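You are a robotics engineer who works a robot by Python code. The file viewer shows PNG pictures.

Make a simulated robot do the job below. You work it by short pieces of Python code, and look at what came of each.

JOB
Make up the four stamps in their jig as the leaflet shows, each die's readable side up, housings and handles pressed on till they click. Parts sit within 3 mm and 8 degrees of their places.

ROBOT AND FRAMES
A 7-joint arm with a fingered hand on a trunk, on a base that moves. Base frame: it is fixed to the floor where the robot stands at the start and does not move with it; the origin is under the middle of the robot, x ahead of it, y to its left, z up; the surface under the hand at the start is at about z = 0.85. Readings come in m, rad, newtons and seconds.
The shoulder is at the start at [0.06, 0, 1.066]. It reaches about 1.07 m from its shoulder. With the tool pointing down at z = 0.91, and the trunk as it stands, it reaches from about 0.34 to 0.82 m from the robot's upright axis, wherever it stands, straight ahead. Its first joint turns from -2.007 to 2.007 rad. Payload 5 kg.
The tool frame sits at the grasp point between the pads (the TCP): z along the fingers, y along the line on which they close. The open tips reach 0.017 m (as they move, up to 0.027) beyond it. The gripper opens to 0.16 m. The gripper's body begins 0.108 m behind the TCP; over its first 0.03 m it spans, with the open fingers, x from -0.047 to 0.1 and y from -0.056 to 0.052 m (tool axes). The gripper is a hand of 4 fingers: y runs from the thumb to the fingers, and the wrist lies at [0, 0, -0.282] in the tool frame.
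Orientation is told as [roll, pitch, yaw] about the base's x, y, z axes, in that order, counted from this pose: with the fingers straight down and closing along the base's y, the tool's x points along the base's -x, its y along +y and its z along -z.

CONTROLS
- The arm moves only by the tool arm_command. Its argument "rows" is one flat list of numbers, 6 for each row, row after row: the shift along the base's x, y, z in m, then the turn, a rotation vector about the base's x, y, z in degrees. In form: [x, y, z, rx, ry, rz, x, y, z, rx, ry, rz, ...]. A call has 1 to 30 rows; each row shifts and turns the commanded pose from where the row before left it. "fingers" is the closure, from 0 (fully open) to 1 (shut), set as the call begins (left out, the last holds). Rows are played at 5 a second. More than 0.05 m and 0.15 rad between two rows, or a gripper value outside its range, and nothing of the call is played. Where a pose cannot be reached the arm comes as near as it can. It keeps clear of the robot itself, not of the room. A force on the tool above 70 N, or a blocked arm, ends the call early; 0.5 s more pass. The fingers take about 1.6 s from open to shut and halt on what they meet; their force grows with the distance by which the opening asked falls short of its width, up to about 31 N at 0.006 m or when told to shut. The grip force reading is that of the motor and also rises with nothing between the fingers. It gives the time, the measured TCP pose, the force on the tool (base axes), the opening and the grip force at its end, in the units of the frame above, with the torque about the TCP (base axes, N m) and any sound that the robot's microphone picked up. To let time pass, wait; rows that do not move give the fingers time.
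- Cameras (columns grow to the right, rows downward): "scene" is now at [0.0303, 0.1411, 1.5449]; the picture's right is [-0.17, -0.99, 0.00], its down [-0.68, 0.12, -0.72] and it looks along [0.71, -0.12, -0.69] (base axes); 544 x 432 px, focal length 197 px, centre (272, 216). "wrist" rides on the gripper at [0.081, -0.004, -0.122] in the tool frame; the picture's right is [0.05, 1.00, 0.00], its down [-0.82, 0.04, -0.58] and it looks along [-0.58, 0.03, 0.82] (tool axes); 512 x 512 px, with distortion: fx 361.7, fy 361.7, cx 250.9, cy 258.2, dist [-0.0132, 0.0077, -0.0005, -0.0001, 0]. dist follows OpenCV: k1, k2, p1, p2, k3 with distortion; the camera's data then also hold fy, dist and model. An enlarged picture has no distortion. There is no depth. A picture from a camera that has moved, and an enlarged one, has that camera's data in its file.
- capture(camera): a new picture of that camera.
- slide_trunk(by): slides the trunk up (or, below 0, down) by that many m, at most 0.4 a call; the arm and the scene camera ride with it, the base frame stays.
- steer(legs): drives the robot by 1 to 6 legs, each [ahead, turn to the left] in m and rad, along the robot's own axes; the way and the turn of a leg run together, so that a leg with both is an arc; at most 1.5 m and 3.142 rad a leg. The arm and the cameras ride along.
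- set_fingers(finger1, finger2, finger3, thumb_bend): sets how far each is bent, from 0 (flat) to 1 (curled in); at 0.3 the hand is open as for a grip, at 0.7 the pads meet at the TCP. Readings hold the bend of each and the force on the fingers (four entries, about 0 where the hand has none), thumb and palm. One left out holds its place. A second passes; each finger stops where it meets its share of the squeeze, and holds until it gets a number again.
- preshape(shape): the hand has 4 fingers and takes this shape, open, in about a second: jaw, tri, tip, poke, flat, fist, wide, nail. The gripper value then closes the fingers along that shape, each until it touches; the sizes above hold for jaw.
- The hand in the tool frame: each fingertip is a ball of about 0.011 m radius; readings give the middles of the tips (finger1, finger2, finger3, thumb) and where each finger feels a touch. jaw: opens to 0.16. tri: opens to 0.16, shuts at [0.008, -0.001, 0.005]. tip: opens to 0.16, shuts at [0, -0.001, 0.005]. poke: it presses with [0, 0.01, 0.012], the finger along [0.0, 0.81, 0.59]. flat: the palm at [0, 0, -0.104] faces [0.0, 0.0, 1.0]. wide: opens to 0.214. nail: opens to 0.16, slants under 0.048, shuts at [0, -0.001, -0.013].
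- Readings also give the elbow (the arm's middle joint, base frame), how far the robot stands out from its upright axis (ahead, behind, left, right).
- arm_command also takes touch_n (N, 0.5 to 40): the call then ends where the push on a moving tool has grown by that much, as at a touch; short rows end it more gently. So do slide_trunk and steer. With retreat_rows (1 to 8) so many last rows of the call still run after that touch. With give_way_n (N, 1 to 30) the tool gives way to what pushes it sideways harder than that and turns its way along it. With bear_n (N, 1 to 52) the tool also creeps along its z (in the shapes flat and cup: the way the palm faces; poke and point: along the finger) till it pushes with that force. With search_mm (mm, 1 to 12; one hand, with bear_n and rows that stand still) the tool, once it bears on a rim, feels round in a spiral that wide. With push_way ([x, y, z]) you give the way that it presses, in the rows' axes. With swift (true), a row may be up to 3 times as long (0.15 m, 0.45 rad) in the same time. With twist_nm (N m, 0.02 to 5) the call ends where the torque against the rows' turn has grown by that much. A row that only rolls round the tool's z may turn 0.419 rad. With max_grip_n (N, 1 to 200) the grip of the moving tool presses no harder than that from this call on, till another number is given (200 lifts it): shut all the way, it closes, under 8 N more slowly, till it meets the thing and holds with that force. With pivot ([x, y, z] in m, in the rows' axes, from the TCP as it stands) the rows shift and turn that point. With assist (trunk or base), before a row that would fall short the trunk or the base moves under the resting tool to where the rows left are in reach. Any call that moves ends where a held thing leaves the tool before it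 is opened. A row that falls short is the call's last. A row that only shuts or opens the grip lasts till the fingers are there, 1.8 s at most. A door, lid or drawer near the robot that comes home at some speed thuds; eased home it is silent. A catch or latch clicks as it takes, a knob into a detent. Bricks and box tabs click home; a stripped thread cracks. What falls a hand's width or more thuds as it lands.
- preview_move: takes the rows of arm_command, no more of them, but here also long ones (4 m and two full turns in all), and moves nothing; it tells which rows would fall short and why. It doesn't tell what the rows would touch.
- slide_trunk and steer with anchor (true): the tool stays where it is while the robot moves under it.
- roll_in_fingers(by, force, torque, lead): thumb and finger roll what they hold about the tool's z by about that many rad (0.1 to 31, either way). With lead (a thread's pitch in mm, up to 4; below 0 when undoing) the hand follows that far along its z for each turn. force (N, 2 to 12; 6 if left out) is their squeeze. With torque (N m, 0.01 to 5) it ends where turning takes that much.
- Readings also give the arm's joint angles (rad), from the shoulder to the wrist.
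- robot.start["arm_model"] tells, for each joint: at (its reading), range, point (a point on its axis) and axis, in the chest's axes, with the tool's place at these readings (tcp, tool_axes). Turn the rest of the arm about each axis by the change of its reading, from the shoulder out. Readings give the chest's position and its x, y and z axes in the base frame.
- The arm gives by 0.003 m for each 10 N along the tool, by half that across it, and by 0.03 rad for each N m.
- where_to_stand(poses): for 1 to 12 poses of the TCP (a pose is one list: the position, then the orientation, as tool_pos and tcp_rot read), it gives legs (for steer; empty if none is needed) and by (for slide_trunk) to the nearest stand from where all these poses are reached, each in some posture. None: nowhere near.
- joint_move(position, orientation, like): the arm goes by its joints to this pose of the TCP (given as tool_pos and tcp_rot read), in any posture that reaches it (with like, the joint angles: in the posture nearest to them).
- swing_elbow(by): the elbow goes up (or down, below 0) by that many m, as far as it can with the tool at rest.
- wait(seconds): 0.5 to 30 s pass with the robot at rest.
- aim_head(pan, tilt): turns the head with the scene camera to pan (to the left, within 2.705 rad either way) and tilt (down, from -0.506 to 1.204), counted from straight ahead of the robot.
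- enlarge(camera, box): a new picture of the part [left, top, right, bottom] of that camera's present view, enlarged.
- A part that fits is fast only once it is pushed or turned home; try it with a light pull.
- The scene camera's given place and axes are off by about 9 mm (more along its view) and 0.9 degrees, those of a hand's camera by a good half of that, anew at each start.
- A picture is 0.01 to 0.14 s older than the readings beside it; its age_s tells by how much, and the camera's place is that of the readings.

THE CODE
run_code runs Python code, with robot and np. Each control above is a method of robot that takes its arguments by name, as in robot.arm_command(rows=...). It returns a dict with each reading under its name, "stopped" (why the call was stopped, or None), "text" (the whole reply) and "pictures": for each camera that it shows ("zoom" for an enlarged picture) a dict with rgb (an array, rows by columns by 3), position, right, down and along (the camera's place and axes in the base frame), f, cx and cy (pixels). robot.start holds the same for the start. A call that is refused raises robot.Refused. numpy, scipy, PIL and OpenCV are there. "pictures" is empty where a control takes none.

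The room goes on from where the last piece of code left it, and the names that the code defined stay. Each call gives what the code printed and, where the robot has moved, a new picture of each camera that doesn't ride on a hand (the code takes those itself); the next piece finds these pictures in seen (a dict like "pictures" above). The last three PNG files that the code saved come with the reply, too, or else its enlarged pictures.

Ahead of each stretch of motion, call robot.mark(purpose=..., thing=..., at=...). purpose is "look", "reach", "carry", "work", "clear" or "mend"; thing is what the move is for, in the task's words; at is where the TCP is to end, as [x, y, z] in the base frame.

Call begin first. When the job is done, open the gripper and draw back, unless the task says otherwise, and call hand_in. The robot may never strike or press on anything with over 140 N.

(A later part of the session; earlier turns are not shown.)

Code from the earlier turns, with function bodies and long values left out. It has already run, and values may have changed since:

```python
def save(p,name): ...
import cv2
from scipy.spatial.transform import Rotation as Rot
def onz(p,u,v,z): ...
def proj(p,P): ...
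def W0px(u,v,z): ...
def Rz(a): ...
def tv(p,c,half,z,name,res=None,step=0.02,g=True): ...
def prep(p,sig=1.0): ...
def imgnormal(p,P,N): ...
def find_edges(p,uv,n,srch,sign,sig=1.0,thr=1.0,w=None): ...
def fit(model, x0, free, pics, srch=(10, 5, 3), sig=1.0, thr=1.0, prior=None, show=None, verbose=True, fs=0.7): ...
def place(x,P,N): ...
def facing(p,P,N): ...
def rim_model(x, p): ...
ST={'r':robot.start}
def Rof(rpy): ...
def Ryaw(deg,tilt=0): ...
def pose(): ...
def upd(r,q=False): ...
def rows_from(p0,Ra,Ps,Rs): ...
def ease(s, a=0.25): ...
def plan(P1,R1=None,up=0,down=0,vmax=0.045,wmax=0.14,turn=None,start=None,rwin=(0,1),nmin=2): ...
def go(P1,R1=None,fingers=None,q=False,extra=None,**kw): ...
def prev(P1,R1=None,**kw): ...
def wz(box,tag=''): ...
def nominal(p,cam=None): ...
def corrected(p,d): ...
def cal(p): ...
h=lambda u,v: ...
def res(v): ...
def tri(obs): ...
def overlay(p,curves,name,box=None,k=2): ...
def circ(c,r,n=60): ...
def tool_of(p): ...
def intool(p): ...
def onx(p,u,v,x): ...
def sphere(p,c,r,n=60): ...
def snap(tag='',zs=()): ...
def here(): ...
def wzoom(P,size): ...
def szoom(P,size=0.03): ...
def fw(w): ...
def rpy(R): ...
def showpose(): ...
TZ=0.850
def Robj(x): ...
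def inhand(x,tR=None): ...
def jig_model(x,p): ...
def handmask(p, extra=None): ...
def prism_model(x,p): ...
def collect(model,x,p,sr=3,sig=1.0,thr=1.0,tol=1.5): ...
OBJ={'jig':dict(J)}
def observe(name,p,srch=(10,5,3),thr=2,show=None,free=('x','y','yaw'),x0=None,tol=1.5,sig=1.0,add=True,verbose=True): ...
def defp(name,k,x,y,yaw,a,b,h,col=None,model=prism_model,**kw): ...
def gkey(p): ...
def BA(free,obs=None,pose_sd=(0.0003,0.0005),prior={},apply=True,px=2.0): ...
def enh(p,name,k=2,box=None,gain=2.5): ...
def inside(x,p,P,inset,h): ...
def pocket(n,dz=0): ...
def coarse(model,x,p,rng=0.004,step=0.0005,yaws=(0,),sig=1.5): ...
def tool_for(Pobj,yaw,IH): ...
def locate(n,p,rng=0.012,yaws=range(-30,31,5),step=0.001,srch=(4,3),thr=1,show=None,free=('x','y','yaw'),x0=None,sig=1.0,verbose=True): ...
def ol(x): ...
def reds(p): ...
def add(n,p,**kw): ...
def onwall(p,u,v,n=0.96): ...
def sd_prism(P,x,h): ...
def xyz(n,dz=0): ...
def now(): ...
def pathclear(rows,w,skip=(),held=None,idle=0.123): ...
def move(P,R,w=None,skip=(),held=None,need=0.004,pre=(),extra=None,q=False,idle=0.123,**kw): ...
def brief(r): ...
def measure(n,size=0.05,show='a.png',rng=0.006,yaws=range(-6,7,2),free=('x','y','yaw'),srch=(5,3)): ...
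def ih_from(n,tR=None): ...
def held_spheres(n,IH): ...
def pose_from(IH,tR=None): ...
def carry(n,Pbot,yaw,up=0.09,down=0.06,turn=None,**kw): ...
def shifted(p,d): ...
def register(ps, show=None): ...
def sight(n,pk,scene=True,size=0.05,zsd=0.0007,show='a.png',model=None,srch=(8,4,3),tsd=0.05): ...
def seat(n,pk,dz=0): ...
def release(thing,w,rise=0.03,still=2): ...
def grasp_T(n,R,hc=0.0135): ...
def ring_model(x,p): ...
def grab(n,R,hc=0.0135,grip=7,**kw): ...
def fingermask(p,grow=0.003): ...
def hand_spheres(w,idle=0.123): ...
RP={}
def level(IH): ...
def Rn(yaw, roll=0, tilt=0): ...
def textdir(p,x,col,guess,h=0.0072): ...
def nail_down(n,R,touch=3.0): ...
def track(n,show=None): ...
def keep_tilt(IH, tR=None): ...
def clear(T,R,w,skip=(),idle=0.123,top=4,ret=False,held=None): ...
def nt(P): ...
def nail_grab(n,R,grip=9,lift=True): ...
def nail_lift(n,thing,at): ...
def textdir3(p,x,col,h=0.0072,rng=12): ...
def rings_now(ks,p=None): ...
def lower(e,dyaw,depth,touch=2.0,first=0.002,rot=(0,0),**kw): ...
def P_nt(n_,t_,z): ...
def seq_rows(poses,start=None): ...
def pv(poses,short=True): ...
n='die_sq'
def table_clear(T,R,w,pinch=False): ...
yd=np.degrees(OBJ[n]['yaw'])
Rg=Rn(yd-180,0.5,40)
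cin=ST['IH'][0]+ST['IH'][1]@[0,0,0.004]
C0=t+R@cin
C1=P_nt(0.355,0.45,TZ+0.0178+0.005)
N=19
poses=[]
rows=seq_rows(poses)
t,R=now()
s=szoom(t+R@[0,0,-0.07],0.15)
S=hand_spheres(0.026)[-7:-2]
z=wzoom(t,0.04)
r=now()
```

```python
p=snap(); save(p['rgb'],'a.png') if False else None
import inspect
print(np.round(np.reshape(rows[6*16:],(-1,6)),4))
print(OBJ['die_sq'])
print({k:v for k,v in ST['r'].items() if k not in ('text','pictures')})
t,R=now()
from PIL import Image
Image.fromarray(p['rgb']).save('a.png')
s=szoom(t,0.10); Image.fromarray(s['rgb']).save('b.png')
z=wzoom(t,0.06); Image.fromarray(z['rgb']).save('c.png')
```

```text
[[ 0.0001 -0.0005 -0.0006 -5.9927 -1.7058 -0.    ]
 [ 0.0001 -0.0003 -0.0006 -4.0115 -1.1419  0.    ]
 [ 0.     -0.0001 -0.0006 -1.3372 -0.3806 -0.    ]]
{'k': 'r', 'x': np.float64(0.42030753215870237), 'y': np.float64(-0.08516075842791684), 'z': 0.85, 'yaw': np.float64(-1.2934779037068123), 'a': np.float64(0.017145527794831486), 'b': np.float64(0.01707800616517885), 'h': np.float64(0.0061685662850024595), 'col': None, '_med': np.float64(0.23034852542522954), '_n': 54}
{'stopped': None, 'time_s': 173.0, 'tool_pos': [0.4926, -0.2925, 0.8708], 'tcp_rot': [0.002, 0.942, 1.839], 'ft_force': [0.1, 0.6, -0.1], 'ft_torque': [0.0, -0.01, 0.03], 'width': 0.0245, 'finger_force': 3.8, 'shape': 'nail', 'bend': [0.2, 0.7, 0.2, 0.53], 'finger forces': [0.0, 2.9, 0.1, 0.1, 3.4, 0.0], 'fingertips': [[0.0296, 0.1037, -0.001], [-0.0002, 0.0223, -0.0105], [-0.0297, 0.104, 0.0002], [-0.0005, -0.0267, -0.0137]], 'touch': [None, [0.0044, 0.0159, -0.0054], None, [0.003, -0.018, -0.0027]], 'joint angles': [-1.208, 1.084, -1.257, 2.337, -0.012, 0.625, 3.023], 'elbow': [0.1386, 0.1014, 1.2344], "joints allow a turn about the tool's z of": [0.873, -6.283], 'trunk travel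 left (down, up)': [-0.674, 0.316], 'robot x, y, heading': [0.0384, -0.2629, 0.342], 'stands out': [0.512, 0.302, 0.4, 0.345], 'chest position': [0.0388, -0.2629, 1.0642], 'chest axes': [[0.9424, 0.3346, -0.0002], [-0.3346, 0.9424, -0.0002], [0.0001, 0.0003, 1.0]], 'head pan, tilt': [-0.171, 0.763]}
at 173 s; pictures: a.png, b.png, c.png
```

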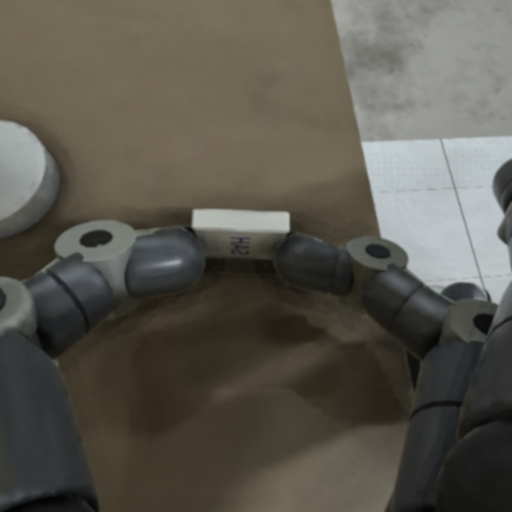

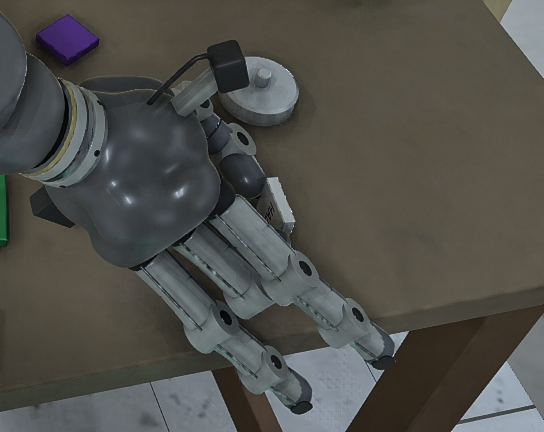

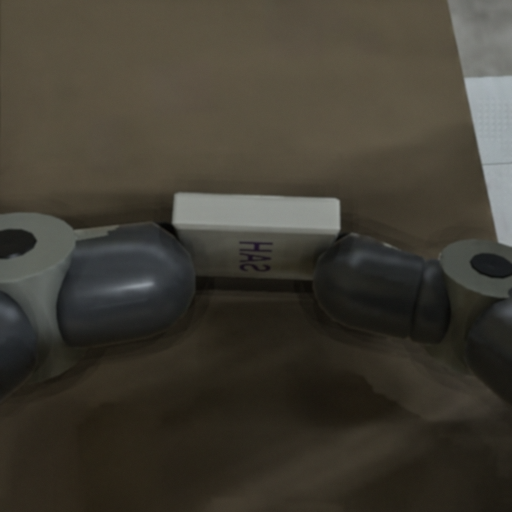

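```python
IH=ST['IH']; t,R=here()
o=t+R@IH[0]; Ro=R@IH[1]
a=0.0171
C=np.array([o+Ro@np.array([sx*a,sy*a,h]) for h in (0,0.008) for sx,sy in ((1,1),(1,-1),(-1,-1),(-1,1))])
print(np.round(C,4)); print(np.round(Ro,3))
im=np.ascontiguousarray(z['rgb'].astype(np.uint8)).copy()
uv=proj(z,C)
print(uv)
for u in uv: cv2.circle(im,(int(u[0]),int(u[1])),3,(255,0,0),1)
Image.fromarray(im).save('a.png')
im=np.ascontiguousarray(s['rgb'].astype(np.uint8)).copy()
for u in proj(s,C): cv2.circle(im,(int(u[0]),int(u[1])),2,(255,0,0),1)
Image.fromarray(cv2.resize(im,None,fx=2,fy=2)).save('b.png')
```

```text
[[ 0.5101 -0.2919  0.893 ]
 [ 0.4771 -0.3013  0.8929]
 [ 0.478  -0.3036  0.8588]
 [ 0.5109 -0.2943  0.8589]
 [ 0.5079 -0.2843  0.8925]
 [ 0.475  -0.2936  0.8923]
 [ 0.4758 -0.2959  0.8582]
 [ 0.5087 -0.2866  0.8584]]
[[-0.024  0.962 -0.271]
 [ 0.068  0.272  0.96 ]
 [ 0.997  0.005 -0.072]]
[[170.01854633 198.50556755]
 [338.11092892 203.87655098]
 [318.08076433 252.00846058]
 [184.83265046 248.23270092]
 [167.77856332 236.15761464]
 [338.57671018 241.14258537]
 [318.19680023 282.09119846]
 [183.25410589 278.56838343]]
at 173 s; pictures: a.png, b.png
```

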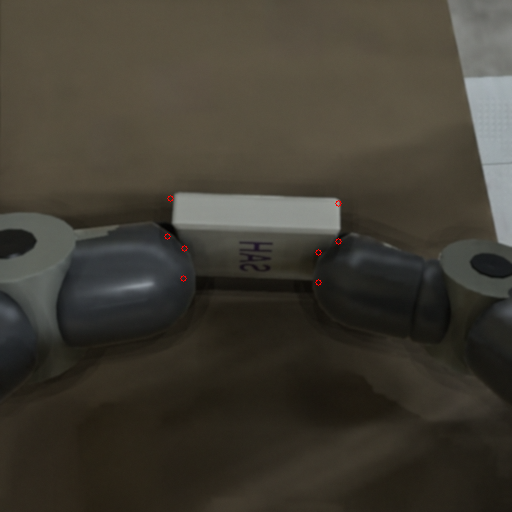

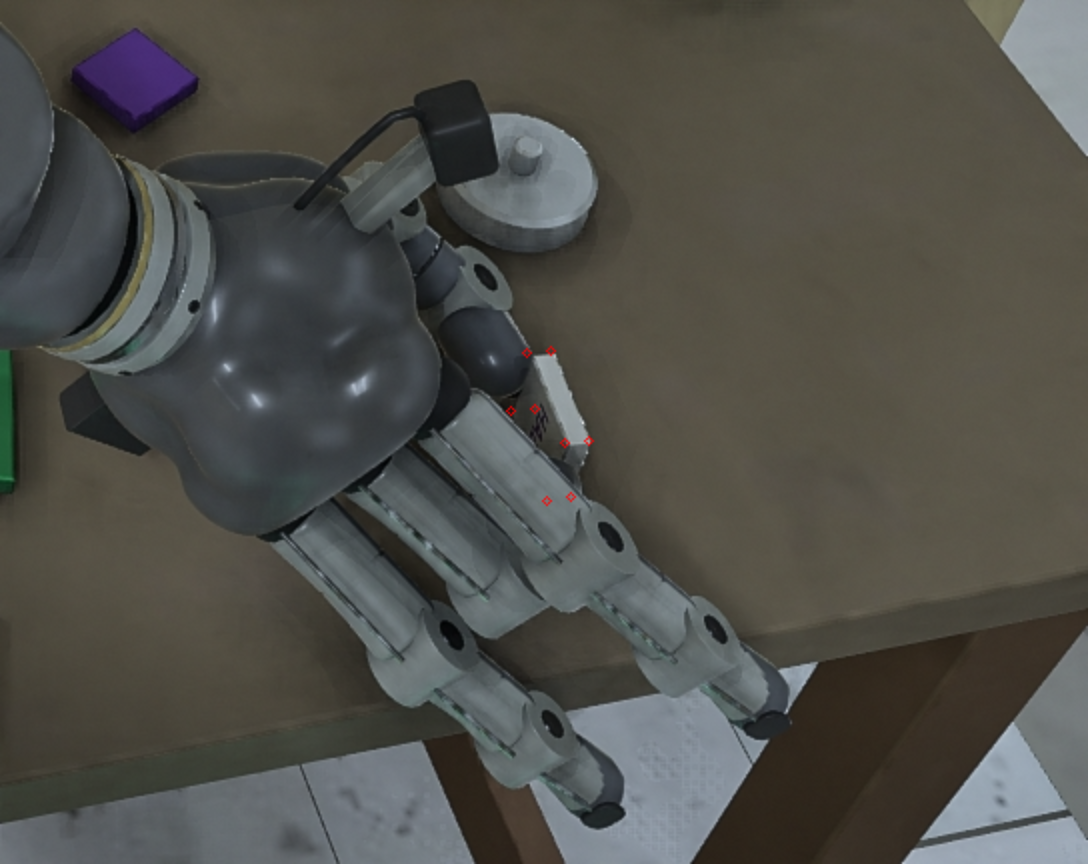

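```python
T,Rr=poses[-1]
for dz in (0,-0.003,-0.006):
    T2_=T+[0,0,dz]; o=T2_+Rr@IH[0]; Ro=Rr@IH[1]
    C=np.array([o+Ro@np.array([sx*a,sy*a,h]) for h in (0,0.008) for sx,sy in ((1,1),(1,-1),(-1,-1),(-1,1))])
    print(dz,T2_.round(4),'die low',(C[:,2].min()-TZ).round(4),'lean',np.degrees(np.arcsin(Ro[2,2])).round(1),table_clear(T2_,Rr,0.047),table_clear(T2_,Rr,0.034,True)); clear(T2_,Rr,0.047,skip=['die_sq'])
S=hand_spheres(0.034); t,R=here()
s2=szoom(t+R@np.array([-0.03,0,-0.11]),0.09)
im=np.ascontiguousarray(s2['rgb'].astype(np.uint8)).copy(); im=cv2.resize(np.clip(im*1.5,0,255).astype(np.uint8),None,fx=2,fy=2)
for sp in S:
    if sp[0]<-0.04:
        P=t+R@sp[:3]; u=proj(s2,P)*2; rr=sp[3]*s2['f']/((P-np.array(s2['position']))@np.array(s2['along']))*2
        cv2.circle(im,(int(u[0]),int(u[1])),int(rr),(255,0,0),1)
Image.fromarray(im).save('a.png')
```

```text
0 [ 0.4913 -0.2942  0.8683] die low 0.0053 lean -16.0 (np.float64(4.1), [-0.055, 0.01, -0.15, 0.025]) (np.float64(4.1), [-0.055, 0.01, -0.15, 0.025])
clear: pad_rect 8, h_round 41, ring_sq 52, jig 54
-0.003 [ 0.4913 -0.2942  0.8653] die low 0.0023 lean -16.0 (np.float64(1.1), [-0.055, 0.01, -0.15, 0.025]) (np.float64(1.1), [-0.055, 0.01, -0.15, 0.025])
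clear: pad_rect 6, h_round 40, ring_sq 49, jig 51
-0.006 [ 0.4913 -0.2942  0.8623] die low -0.0007 lean -16.0 (np.float64(-1.9), [-0.055, 0.01, -0.15, 0.025]) (np.float64(-1.9), [-0.055, 0.01, -0.15, 0.025])
clear: pad_rect 4, h_round 39, ring_sq 47, jig 48
at 173 s; pictures: a.png
```

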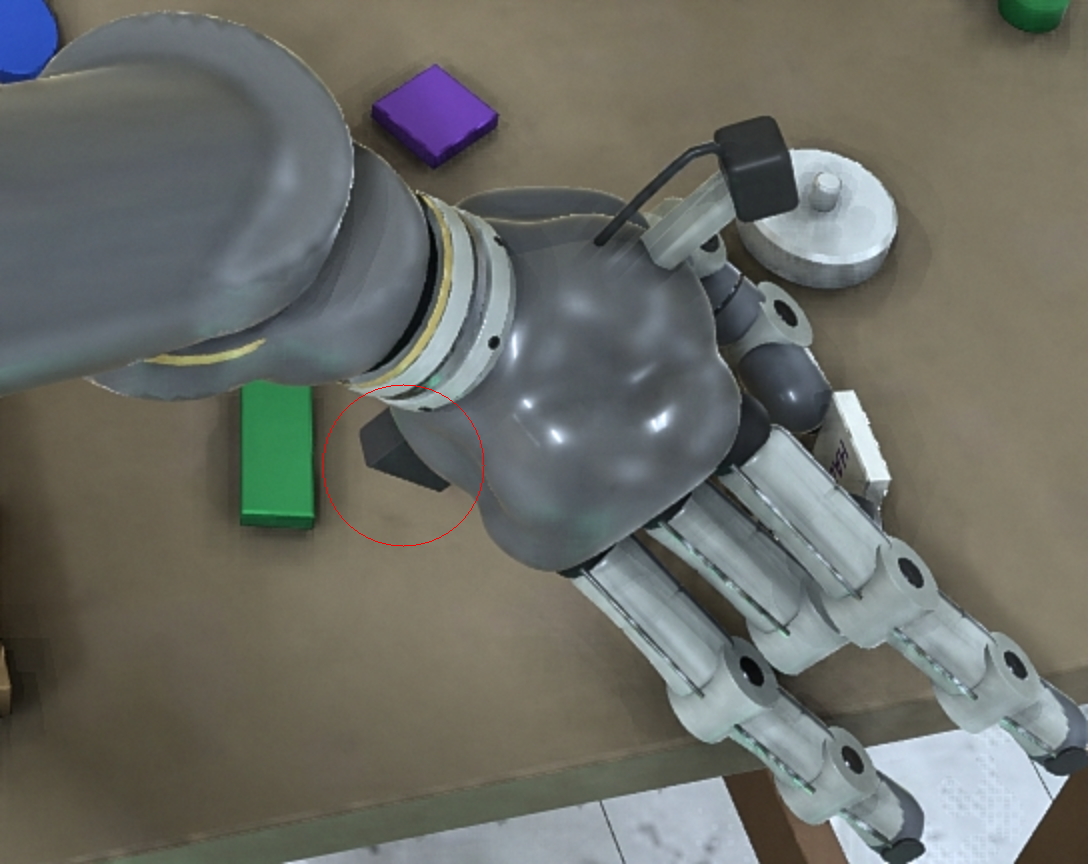

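```python
rr=[float(v) for v in rows[6*16:]]+[0,0,-0.002,0,0,0, 0,0,-0.002,0,0,0, 0,0,-0.0015,0,0,0]
print(robot.preview_move(rows=rr)['text'])
robot.mark(purpose='mend',thing='square die (SAH), turning it readable side up',at=[0.4913,-0.2942,0.863])
r=upd(robot.arm_command(rows=rr,touch_n=1.5))
t,R=here(); o=t+R@IH[0]; Ro=R@IH[1]
C=np.array([o+Ro@np.array([sx*a,sy*a,h]) for h in (0,0.008) for sx,sy in ((1,1),(1,-1),(-1,-1),(-1,1))])
print('die low',(C[:,2].min()-TZ).round(4),'lean',np.degrees(np.arcsin(Ro[2,2])).round(1))
z=wzoom(t,0.06); im=np.ascontiguousarray(z['rgb'].astype(np.uint8)).copy()
for u in proj(z,C): cv2.circle(im,(int(u[0]),int(u[1])),3,(255,0,0),1)
Image.fromarray(im).save('a.png')
s=szoom(t,0.10); save(s,'b.png')
```

```text
every row is in reach
fingertips at the last pose, as now bent (base frame): [[0.395, -0.333, 0.891], [0.468, -0.29, 0.868], [0.388, -0.31, 0.836], [0.514, -0.275, 0.869]]
time_s=174.8 tool_pos=[0.4918, -0.2944, 0.8649] tcp_rot=[0.023, 1.148, 1.859] ft_force=[-1.3, 0.2, 1.1] width=0.0245 finger_force=5.9 finger forces=[0.0, 4.7, 1.8, 0.0, 4.6, 0.0] STOP: stopped in row 6: the force on the tool changed by as much as was aske
   > touch: [-, [0.0025, 0.0158, -0.003], [-0.0379, 0.0737, -0.0489], [0.0035, -0.0177, -0.0021]]
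die low 0.0008 lean -15.7
at 175 s; pictures: scene, a.png, b.png
```

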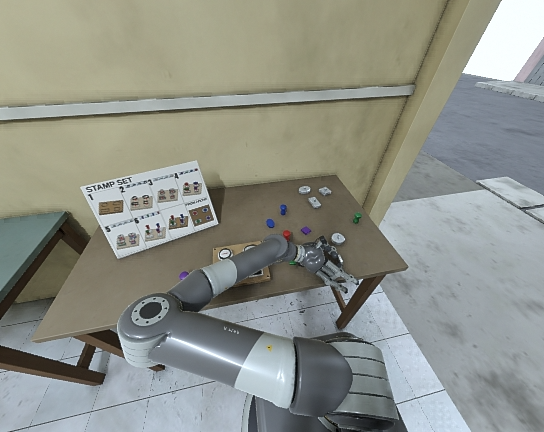

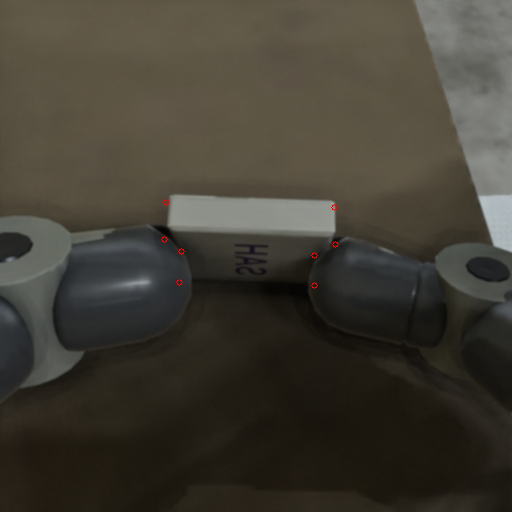

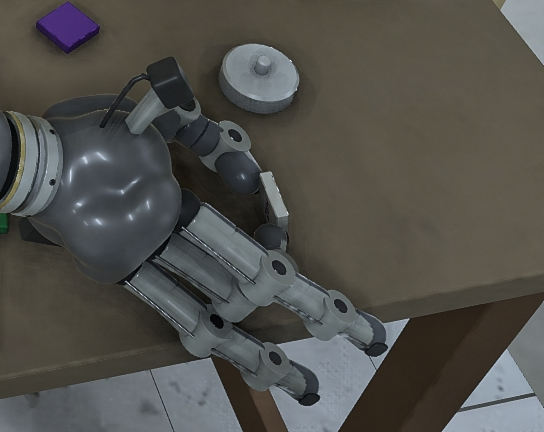

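```python
robot.mark(purpose='mend',thing='square die (SAH), letting it tip readable side up',at=[0.4918,-0.2944,0.865])
r=upd(robot.arm_command(rows=[0]*18,fingers=fw(0.046)))
t,R=here()
z=wzoom(t,0.07); save(z,'a.png')
s=szoom(t,0.10); save(s,'b.png')
```

```text
time_s=176.7 tool_pos=[0.4916, -0.2937, 0.8643] tcp_rot=[0.016, 1.148, 1.85] ft_force=[0.1, -1.0, 0.6] width=0.0469 finger_force=0.1 finger forces=[0.0, 0.1, 0.0, 0.0, 0.1, 0.0]  
   > mean force: [-0.48, -0.01, 0.59]
at 177 s; pictures: scene, a.png, b.png
```

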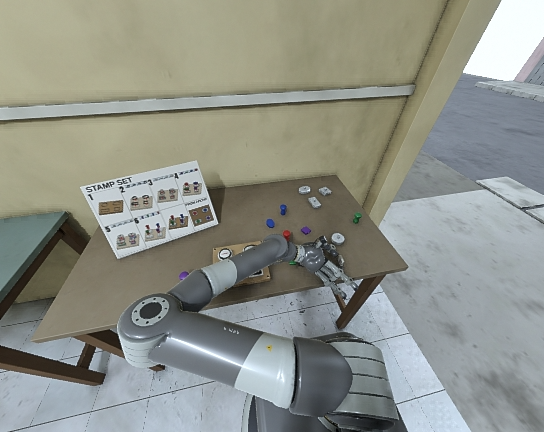

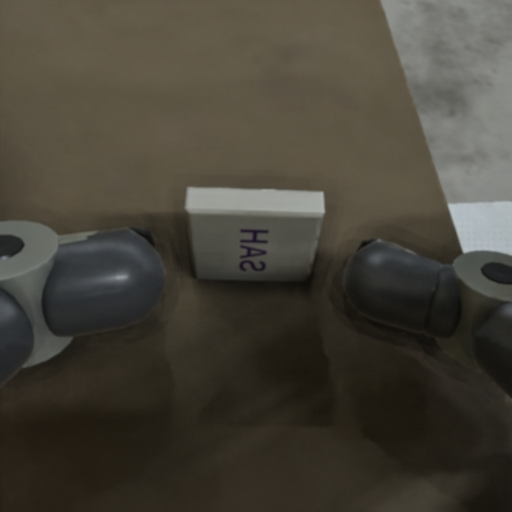

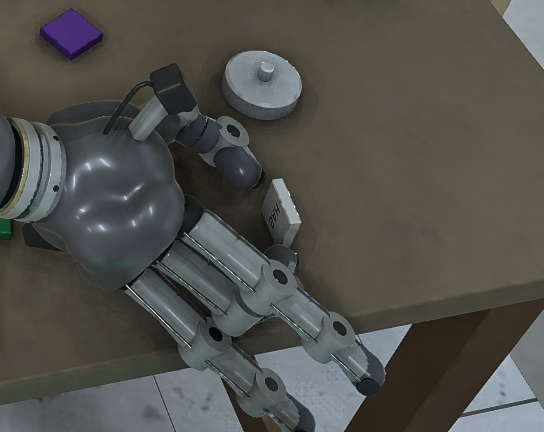

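```python
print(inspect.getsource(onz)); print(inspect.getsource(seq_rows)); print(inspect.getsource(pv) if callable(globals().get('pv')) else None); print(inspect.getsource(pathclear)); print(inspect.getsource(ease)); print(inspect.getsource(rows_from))
B=[onz(z,u,TZ+0.001) for u in [(197,280),(312,281)]]; Tp=[onz(z,u,TZ+0.034) for u in [(187,188),(323,192),(324,210),(186,207)]]
print(np.round(B,4),np.round(Tp,4)); t,R=now(); print(t, R)
```

```text
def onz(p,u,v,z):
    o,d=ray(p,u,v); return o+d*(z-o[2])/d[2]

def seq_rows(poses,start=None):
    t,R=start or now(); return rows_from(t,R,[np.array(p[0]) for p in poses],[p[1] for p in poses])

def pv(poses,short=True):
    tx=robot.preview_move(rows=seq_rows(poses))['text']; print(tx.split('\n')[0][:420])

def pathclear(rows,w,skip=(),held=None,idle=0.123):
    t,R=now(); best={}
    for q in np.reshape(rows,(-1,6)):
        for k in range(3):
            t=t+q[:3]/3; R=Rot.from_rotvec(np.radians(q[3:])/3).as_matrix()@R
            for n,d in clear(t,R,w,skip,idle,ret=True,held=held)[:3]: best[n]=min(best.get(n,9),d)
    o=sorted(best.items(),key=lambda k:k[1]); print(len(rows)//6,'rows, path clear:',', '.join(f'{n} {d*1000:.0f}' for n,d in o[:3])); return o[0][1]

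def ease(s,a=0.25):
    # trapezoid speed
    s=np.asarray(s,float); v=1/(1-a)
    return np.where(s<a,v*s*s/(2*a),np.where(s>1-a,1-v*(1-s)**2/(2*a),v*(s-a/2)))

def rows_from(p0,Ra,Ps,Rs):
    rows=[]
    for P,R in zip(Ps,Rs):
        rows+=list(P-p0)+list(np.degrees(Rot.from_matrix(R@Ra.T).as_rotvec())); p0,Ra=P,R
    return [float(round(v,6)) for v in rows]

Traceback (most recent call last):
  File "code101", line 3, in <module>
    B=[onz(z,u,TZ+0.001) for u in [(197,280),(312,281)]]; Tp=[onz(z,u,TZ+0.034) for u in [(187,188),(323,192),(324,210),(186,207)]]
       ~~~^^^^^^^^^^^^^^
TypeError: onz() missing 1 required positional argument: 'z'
at 177 s; pictures: none, as the robot has not moved
```

```python
B=np.array([onz(z,*u,TZ+0.001) for u in [(197,280),(312,281)]]); Tp=np.array([onz(z,*u,TZ+0.034) for u in [(187,188),(323,192),(324,210),(186,207)]])
print(np.round(B,4),np.round(Tp,4)); t,R=now(); print(t)
c0=Tp.mean(0); fwd=np.array([np.cos(np.radians(-74)),np.sin(np.radians(-74)),0])
ya=np.degrees(np.arctan2(R[1,1],R[0,1]))-90; print('yaw',ya)
P1=np.r_[c0[:2],0.871]+fwd*0.024
R1=Rn(ya,0.5,-15)
rws,Ps=plan(P1,R1,up=0.012,down=0.004,start=(t,R),wmax=0.14)
print(len(rws)//6); print(robot.preview_move(rows=rws)['text'])
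tt,RR=t.copy(),R.copy()
for q in np.reshape(rws,(-1,6)):
    tt=tt+q[:3]; RR=Rot.from_rotvec(np.radians(q[3:])).as_matrix()@RR
    print(tt.round(4),table_clear(tt,RR,0.047,True),end=' '); clear(tt,RR,0.047,skip=['die_sq'],top=2)
```

```text
[[ 0.5063 -0.2889  0.851 ]
 [ 0.4736 -0.2988  0.851 ]] [[ 0.5093 -0.2958  0.884 ]
 [ 0.4766 -0.3052  0.884 ]
 [ 0.4751 -0.2997  0.884 ]
 [ 0.5075 -0.2902  0.884 ]]
[ 0.49097353 -0.29377539  0.86453705]
yaw -254.77813583447517
9
every row is in reach
fingertips at the last pose, as now bent (base frame): [[0.388, -0.378, 0.892], [0.467, -0.327, 0.882], [0.371, -0.322, 0.879], [0.533, -0.308, 0.884]]
[ 0.491  -0.2939  0.8657] (np.float64(7.1), [-0.055, 0.01, -0.15, 0.025]) clear: pad_rect 9, h_round 40
[ 0.4914 -0.2951  0.8687] (np.float64(12.8), [0.0, -0.036, -0.014, 0.013]) clear: pad_rect 24, h_round 40
[ 0.4925 -0.299   0.8717] (np.float64(17.2), [0.0, -0.036, -0.014, 0.013]) clear: h_round 39, pad_rect 48
[ 0.494  -0.3044  0.8734] (np.float64(20.2), [0.0, -0.036, -0.014, 0.013]) clear: h_round 36, pad_rect 71
[ 0.4957 -0.3102  0.8739] (np.float64(21.9), [0.0, -0.036, -0.014, 0.013]) clear: h_round 34, pad_rect 95
[ 0.4972 -0.3156  0.8735] (np.float64(22.5), [0.0, -0.036, -0.014, 0.013]) clear: h_round 32, pad_rect 117
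[ 0.4984 -0.3194  0.8725] (np.float64(22.2), [0.0, -0.036, -0.014, 0.013]) clear: h_round 31, pad_sq 129
[ 0.4987 -0.3207  0.8714] (np.float64(21.5), [0.0, -0.036, -0.014, 0.013]) clear: h_round 30, pad_sq 133
[ 0.4987 -0.3208  0.871 ] (np.float64(21.2), [0.0, -0.036, -0.014, 0.013]) clear: h_round 30, pad_sq 134
at 177 s; pictures: scene
```

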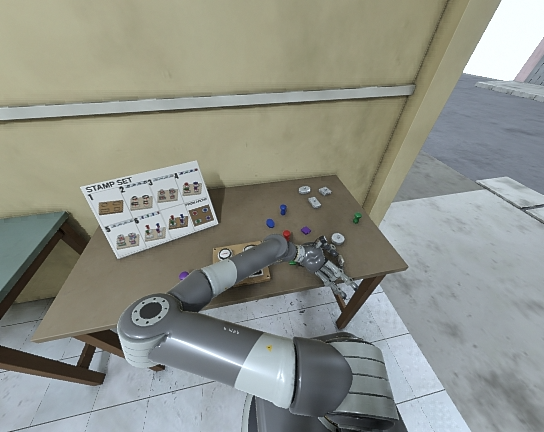

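```python
robot.mark(purpose='mend',thing='square die (SAH), getting behind it to tip it over',at=P1.tolist())
rws,Ps=plan(P1,R1,up=0.006,down=0.002,start=now(),wmax=0.13,vmax=0.008,rwin=(0.55,1))
print(len(rws)//6, robot.preview_move(rows=rws)['text'][:30])
r=upd(robot.arm_command(rows=rws))
t,R=here()
z=wzoom(np.r_[c0[:2],0.87],0.07); save(z,'a.png')
s=szoom(t,0.10); save(s,'b.png'); print(r['joint angles'])
```

```text
11 every row is in reach
fingerti
time_s=179.5 tool_pos=[0.4994, -0.3224, 0.8701] tcp_rot=[0.007, 0.262, 1.835] ft_force=[-0.5, -0.6, -0.7] width=0.0469 finger_force=0.1 finger forces=[0.0, 0.1, 0.0, 0.1, 0.1, 0.0]  
[-0.77, 0.606, -1.314, 2.286, 0.375, 0.766, 2.101]
at 179 s; pictures: scene, a.png, b.png
```

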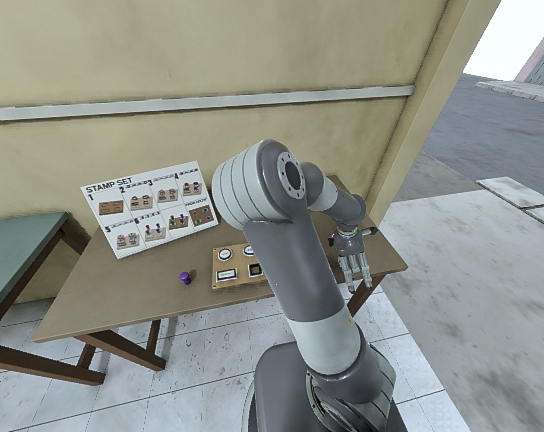

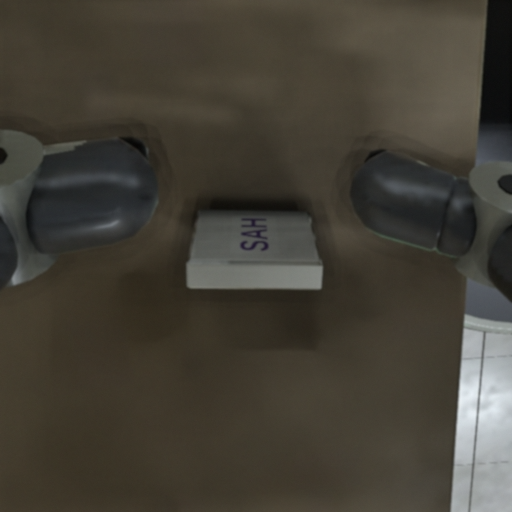

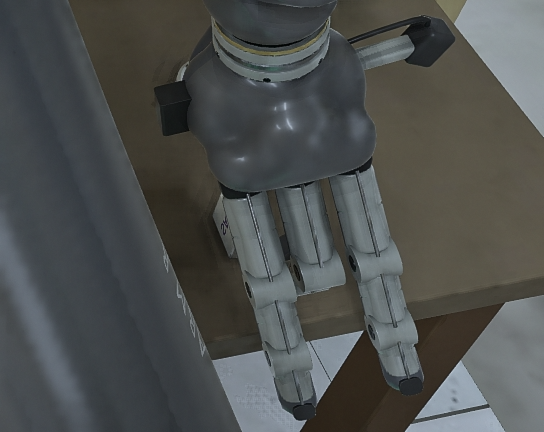

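```python
t,R=now(); P2=t-fwd*0.022
robot.mark(purpose='mend',thing='square die (SAH), tipping it readable side up',at=P2.tolist())
rws=[0]*6*3
for k in (0.003,0.005,0.005,0.005,0.004): rws+=[*(-fwd*k),0,0,0]
r=upd(robot.arm_command(rows=[float(v) for v in rws],fingers=fw(0.010),touch_n=3))
t,R=here()
z=wzoom(np.r_[c0[:2]-fwd[:2]*0.015,0.86],0.07); save(z,'a.png'); print(r['fingertips'])
```

```text
time_s=182.4 tool_pos=[0.4933, -0.2997, 0.8719] tcp_rot=[0.007, 0.264, 1.835] ft_force=[-0.4, -0.1, -0.3] width=0.0102 finger_force=0.1 finger forces=[0.0, 0.0, 0.1, 0.0, 0.1, 0.0]  
[[0.0295, 0.123, -0.0133], [-0.0002, 0.015, -0.0118], [-0.0299, 0.1238, -0.0143], [-0.0006, -0.0184, -0.0141]]
at 182 s; pictures: scene, a.png
```

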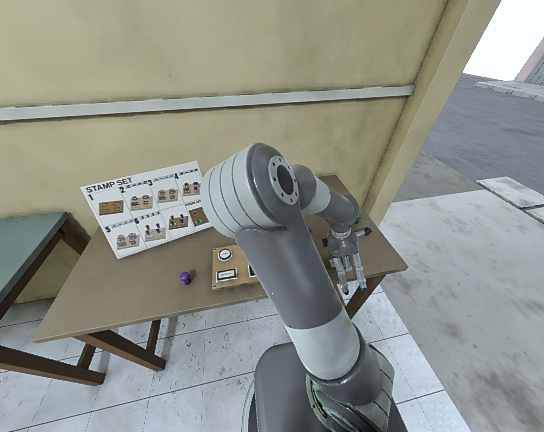

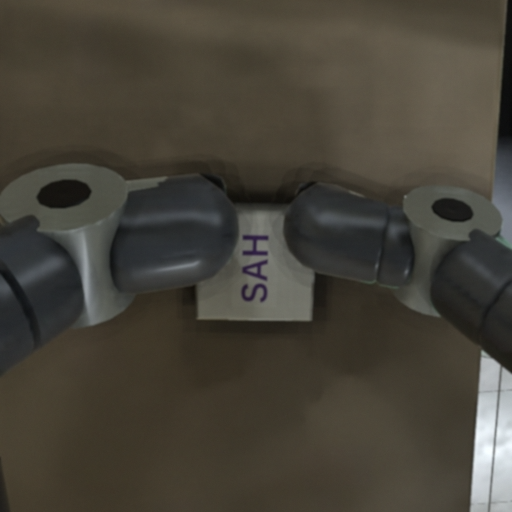

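```python
n='die_sq'
pc=[onz(z,*u,TZ+0.007) for u in [(197,320),(312,321)]]; d=(pc[1]-pc[0]); print(pc,np.linalg.norm(d))
mid=(pc[0]+pc[1])/2; cc=mid+fwd*0.0171
OBJ[n].update(x=cc[0],y=cc[1],z=TZ,yaw=np.arctan2(d[1],d[0])+np.pi/2); OBJ[n].pop('rx',None); OBJ[n].pop('ry',None)
OBJ[n]['yaw']=(OBJ[n]['yaw']+np.pi)%(2*np.pi)-np.pi
print(OBJ[n], np.degrees(OBJ[n]['yaw']))
yd=np.degrees(OBJ[n]['yaw']); Rg=Rn(yd-180,1.8,0)
robot.mark(purpose='reach',thing='square die (SAH)',at=xyz(n,0.002).tolist())
r=move(xyz(n,0.018),Rg,w=0.043,skip=[n],vmax=0.01,wmax=0.09)
y=measure(n); print(np.degrees(y['yaw'])); enh(ST['z'],'b.png',gain=1.3)
```

```text
[array([ 0.49803708, -0.25738744,  0.857     ]), array([ 0.46566638, -0.26658849,  0.857     ])] 0.033652955311664685
{'k': 'r', 'x': np.float64(0.4865651309741601), 'y': np.float64(-0.2784255404125284), 'z': 0.85, 'yaw': np.float64(-1.2938603993953919), 'a': np.float64(0.017145527794831486), 'b': np.float64(0.01707800616517885), 'h': np.float64(0.0061685662850024595), 'col': None, '_med': np.float64(0.23034852542522954), '_n': 54} -74.13274016446701
5 rows, path clear: h_round 37, pad_sq 118, pad_rect 137
time_s=183.9 tool_pos=[0.487, -0.2773, 0.8666] tcp_rot=[0.03, 0.003, 1.847] ft_force=[0.0, -0.5, 0.1] width=0.0421 finger_force=0.0 finger forces=[0.0, 0.1, 0.1, 0.0, 0.0, 0.0]  
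die_sq {'x': 0.4878, 'y': -0.277, 'yaw': -1.295} n 80 med 0.42 inl 0.88
  shift mm [0.8 2.1] deg -0.1
-74.19875785289486
at 184 s; pictures: scene, a.png, b.png
```

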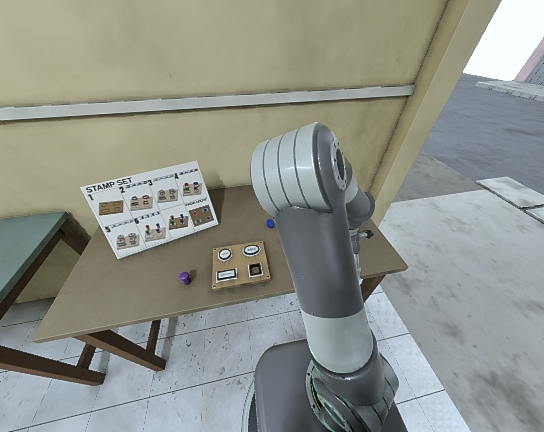

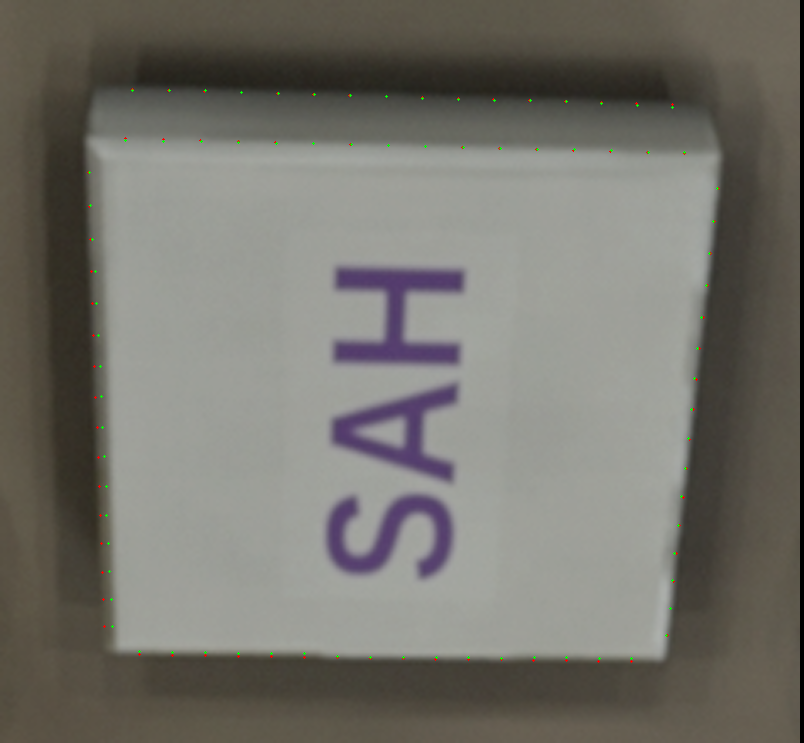

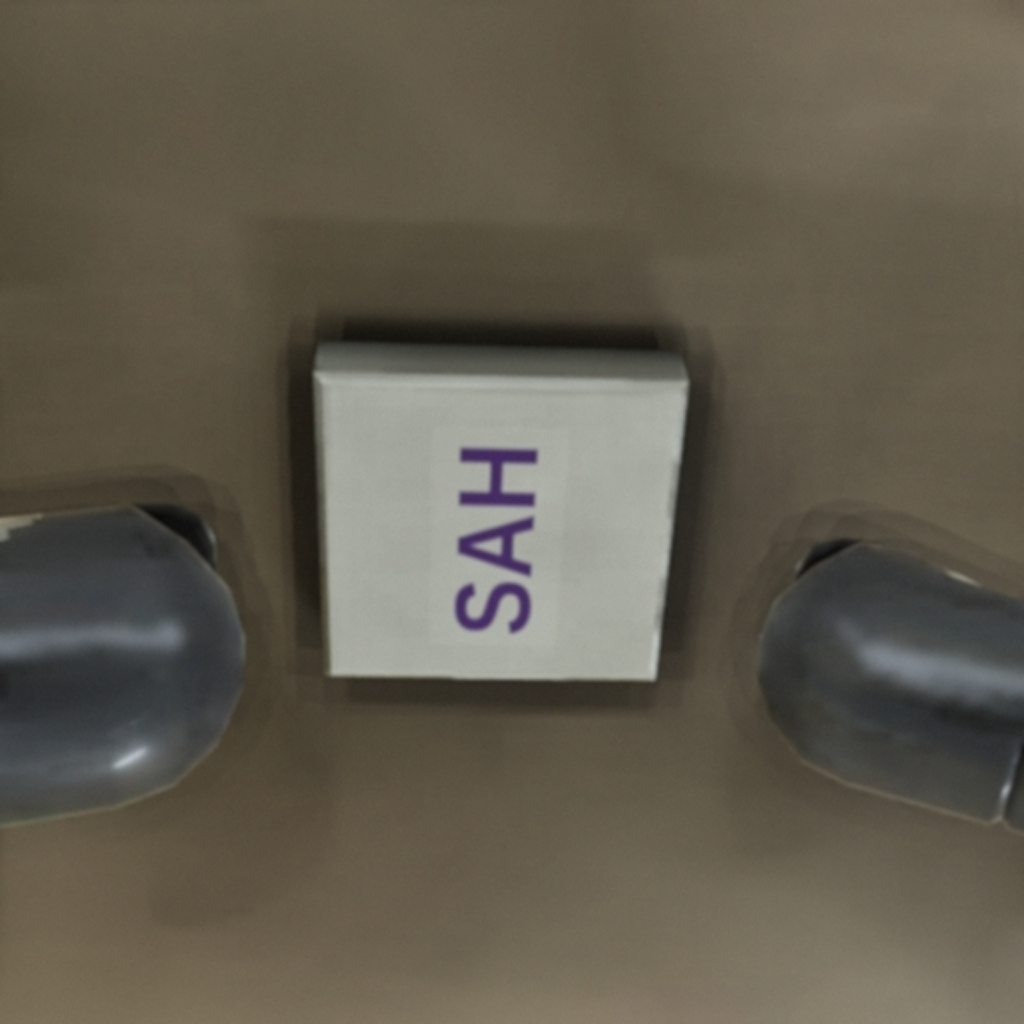

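```python
yd=np.degrees(OBJ[n]['yaw']); Rg=Rn(yd-180,1.8,0)
robot.mark(purpose='reach',thing='square die (SAH)',at=xyz(n,0.001).tolist())
nail_grab(n,Rg)
pk=pocket('sq'); print(pk,RP['sq'])
y=nail_lift(n,'square die (SAH)',np.r_[RP['sq'][:2],0.881])
```

```text
time_s=185.8 tool_pos=[0.4882, -0.2752, 0.8498] tcp_rot=[0.028, 0.002, 1.847] ft_force=[0.3, 0.5, 2.4] width=0.0419 finger_force=0.1 finger forces=[0.0, 0.0, 0.1, 0.1, 2.9, 0.0]  
   > touch: [-, -, -, [-0.0001, -0.0352, -0.0022]]
time_s=186.6 tool_pos=[0.4884, -0.2753, 0.8495] tcp_rot=[0.03, 0.002, 1.847] ft_force=[0.2, 0.3, 4.4] width=0.0422 finger_force=0.0 finger forces=[0.1, 0.0, 0.0, 0.1, 3.9, 0.1]  
   > mean force: [0.45, 0.94, 4.1]
   > touch: [-, -, -, [-0.0004, -0.0353, -0.0019]]
at [ 0.7  0.3 -0.6]
time_s=188.6 tool_pos=[0.4873, -0.2758, 0.8486] tcp_rot=[0.033, 0.002, 1.847] ft_force=[0.4, 1.3, 4.1] width=0.0285 finger_force=4.7 finger forces=[0.0, 3.9, 0.1, 0.1, 5.7, 0.0]  
   > mean force: [0.36, -0.07, 2.13]
   > touch: [-, [-0.0007, 0.0164, -0.0081], -, [-0.0003, -0.0224, -0.0066]]
at [-0.3 -0.7 -1.4] [[0.03, 0.1118, -0.0053], [0.0005, 0.0236, -0.0118], [-0.0303, 0.1096, -0.0042], [0.0003, -0.0281, -0.0154]]
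in hand [-0.5 -0.7 -0.9] rot [   1.5   -0.1 -179.5]
[0.39506245 0.02397897 0.8665329 ] [0.39520668 0.02424507 0.8665329 ]
time_s=190.1 tool_pos=[0.4856, -0.2759, 0.8608] tcp_rot=[0.035, 0.0, 1.846] ft_force=[0.3, 0.2, 0.4] width=0.0117 finger_force=0.1 finger forces=[0.0, 0.0, 0.0, 0.1, 0.1, 0.0] STOP: stopped in row 3: the held thing left the tool; the commanded pose is 
[[0.0307, 0.1243, -0.0139], [0.0004, 0.0138, -0.0121], [-0.0293, 0.1243, -0.0145], [0.0004, -0.0199, -0.014]]
in hand [ 24.4   4.7 -36.7] rot [  3.5 -21.1 178.1]
at 190 s; pictures: scene, b.png, a.png
```

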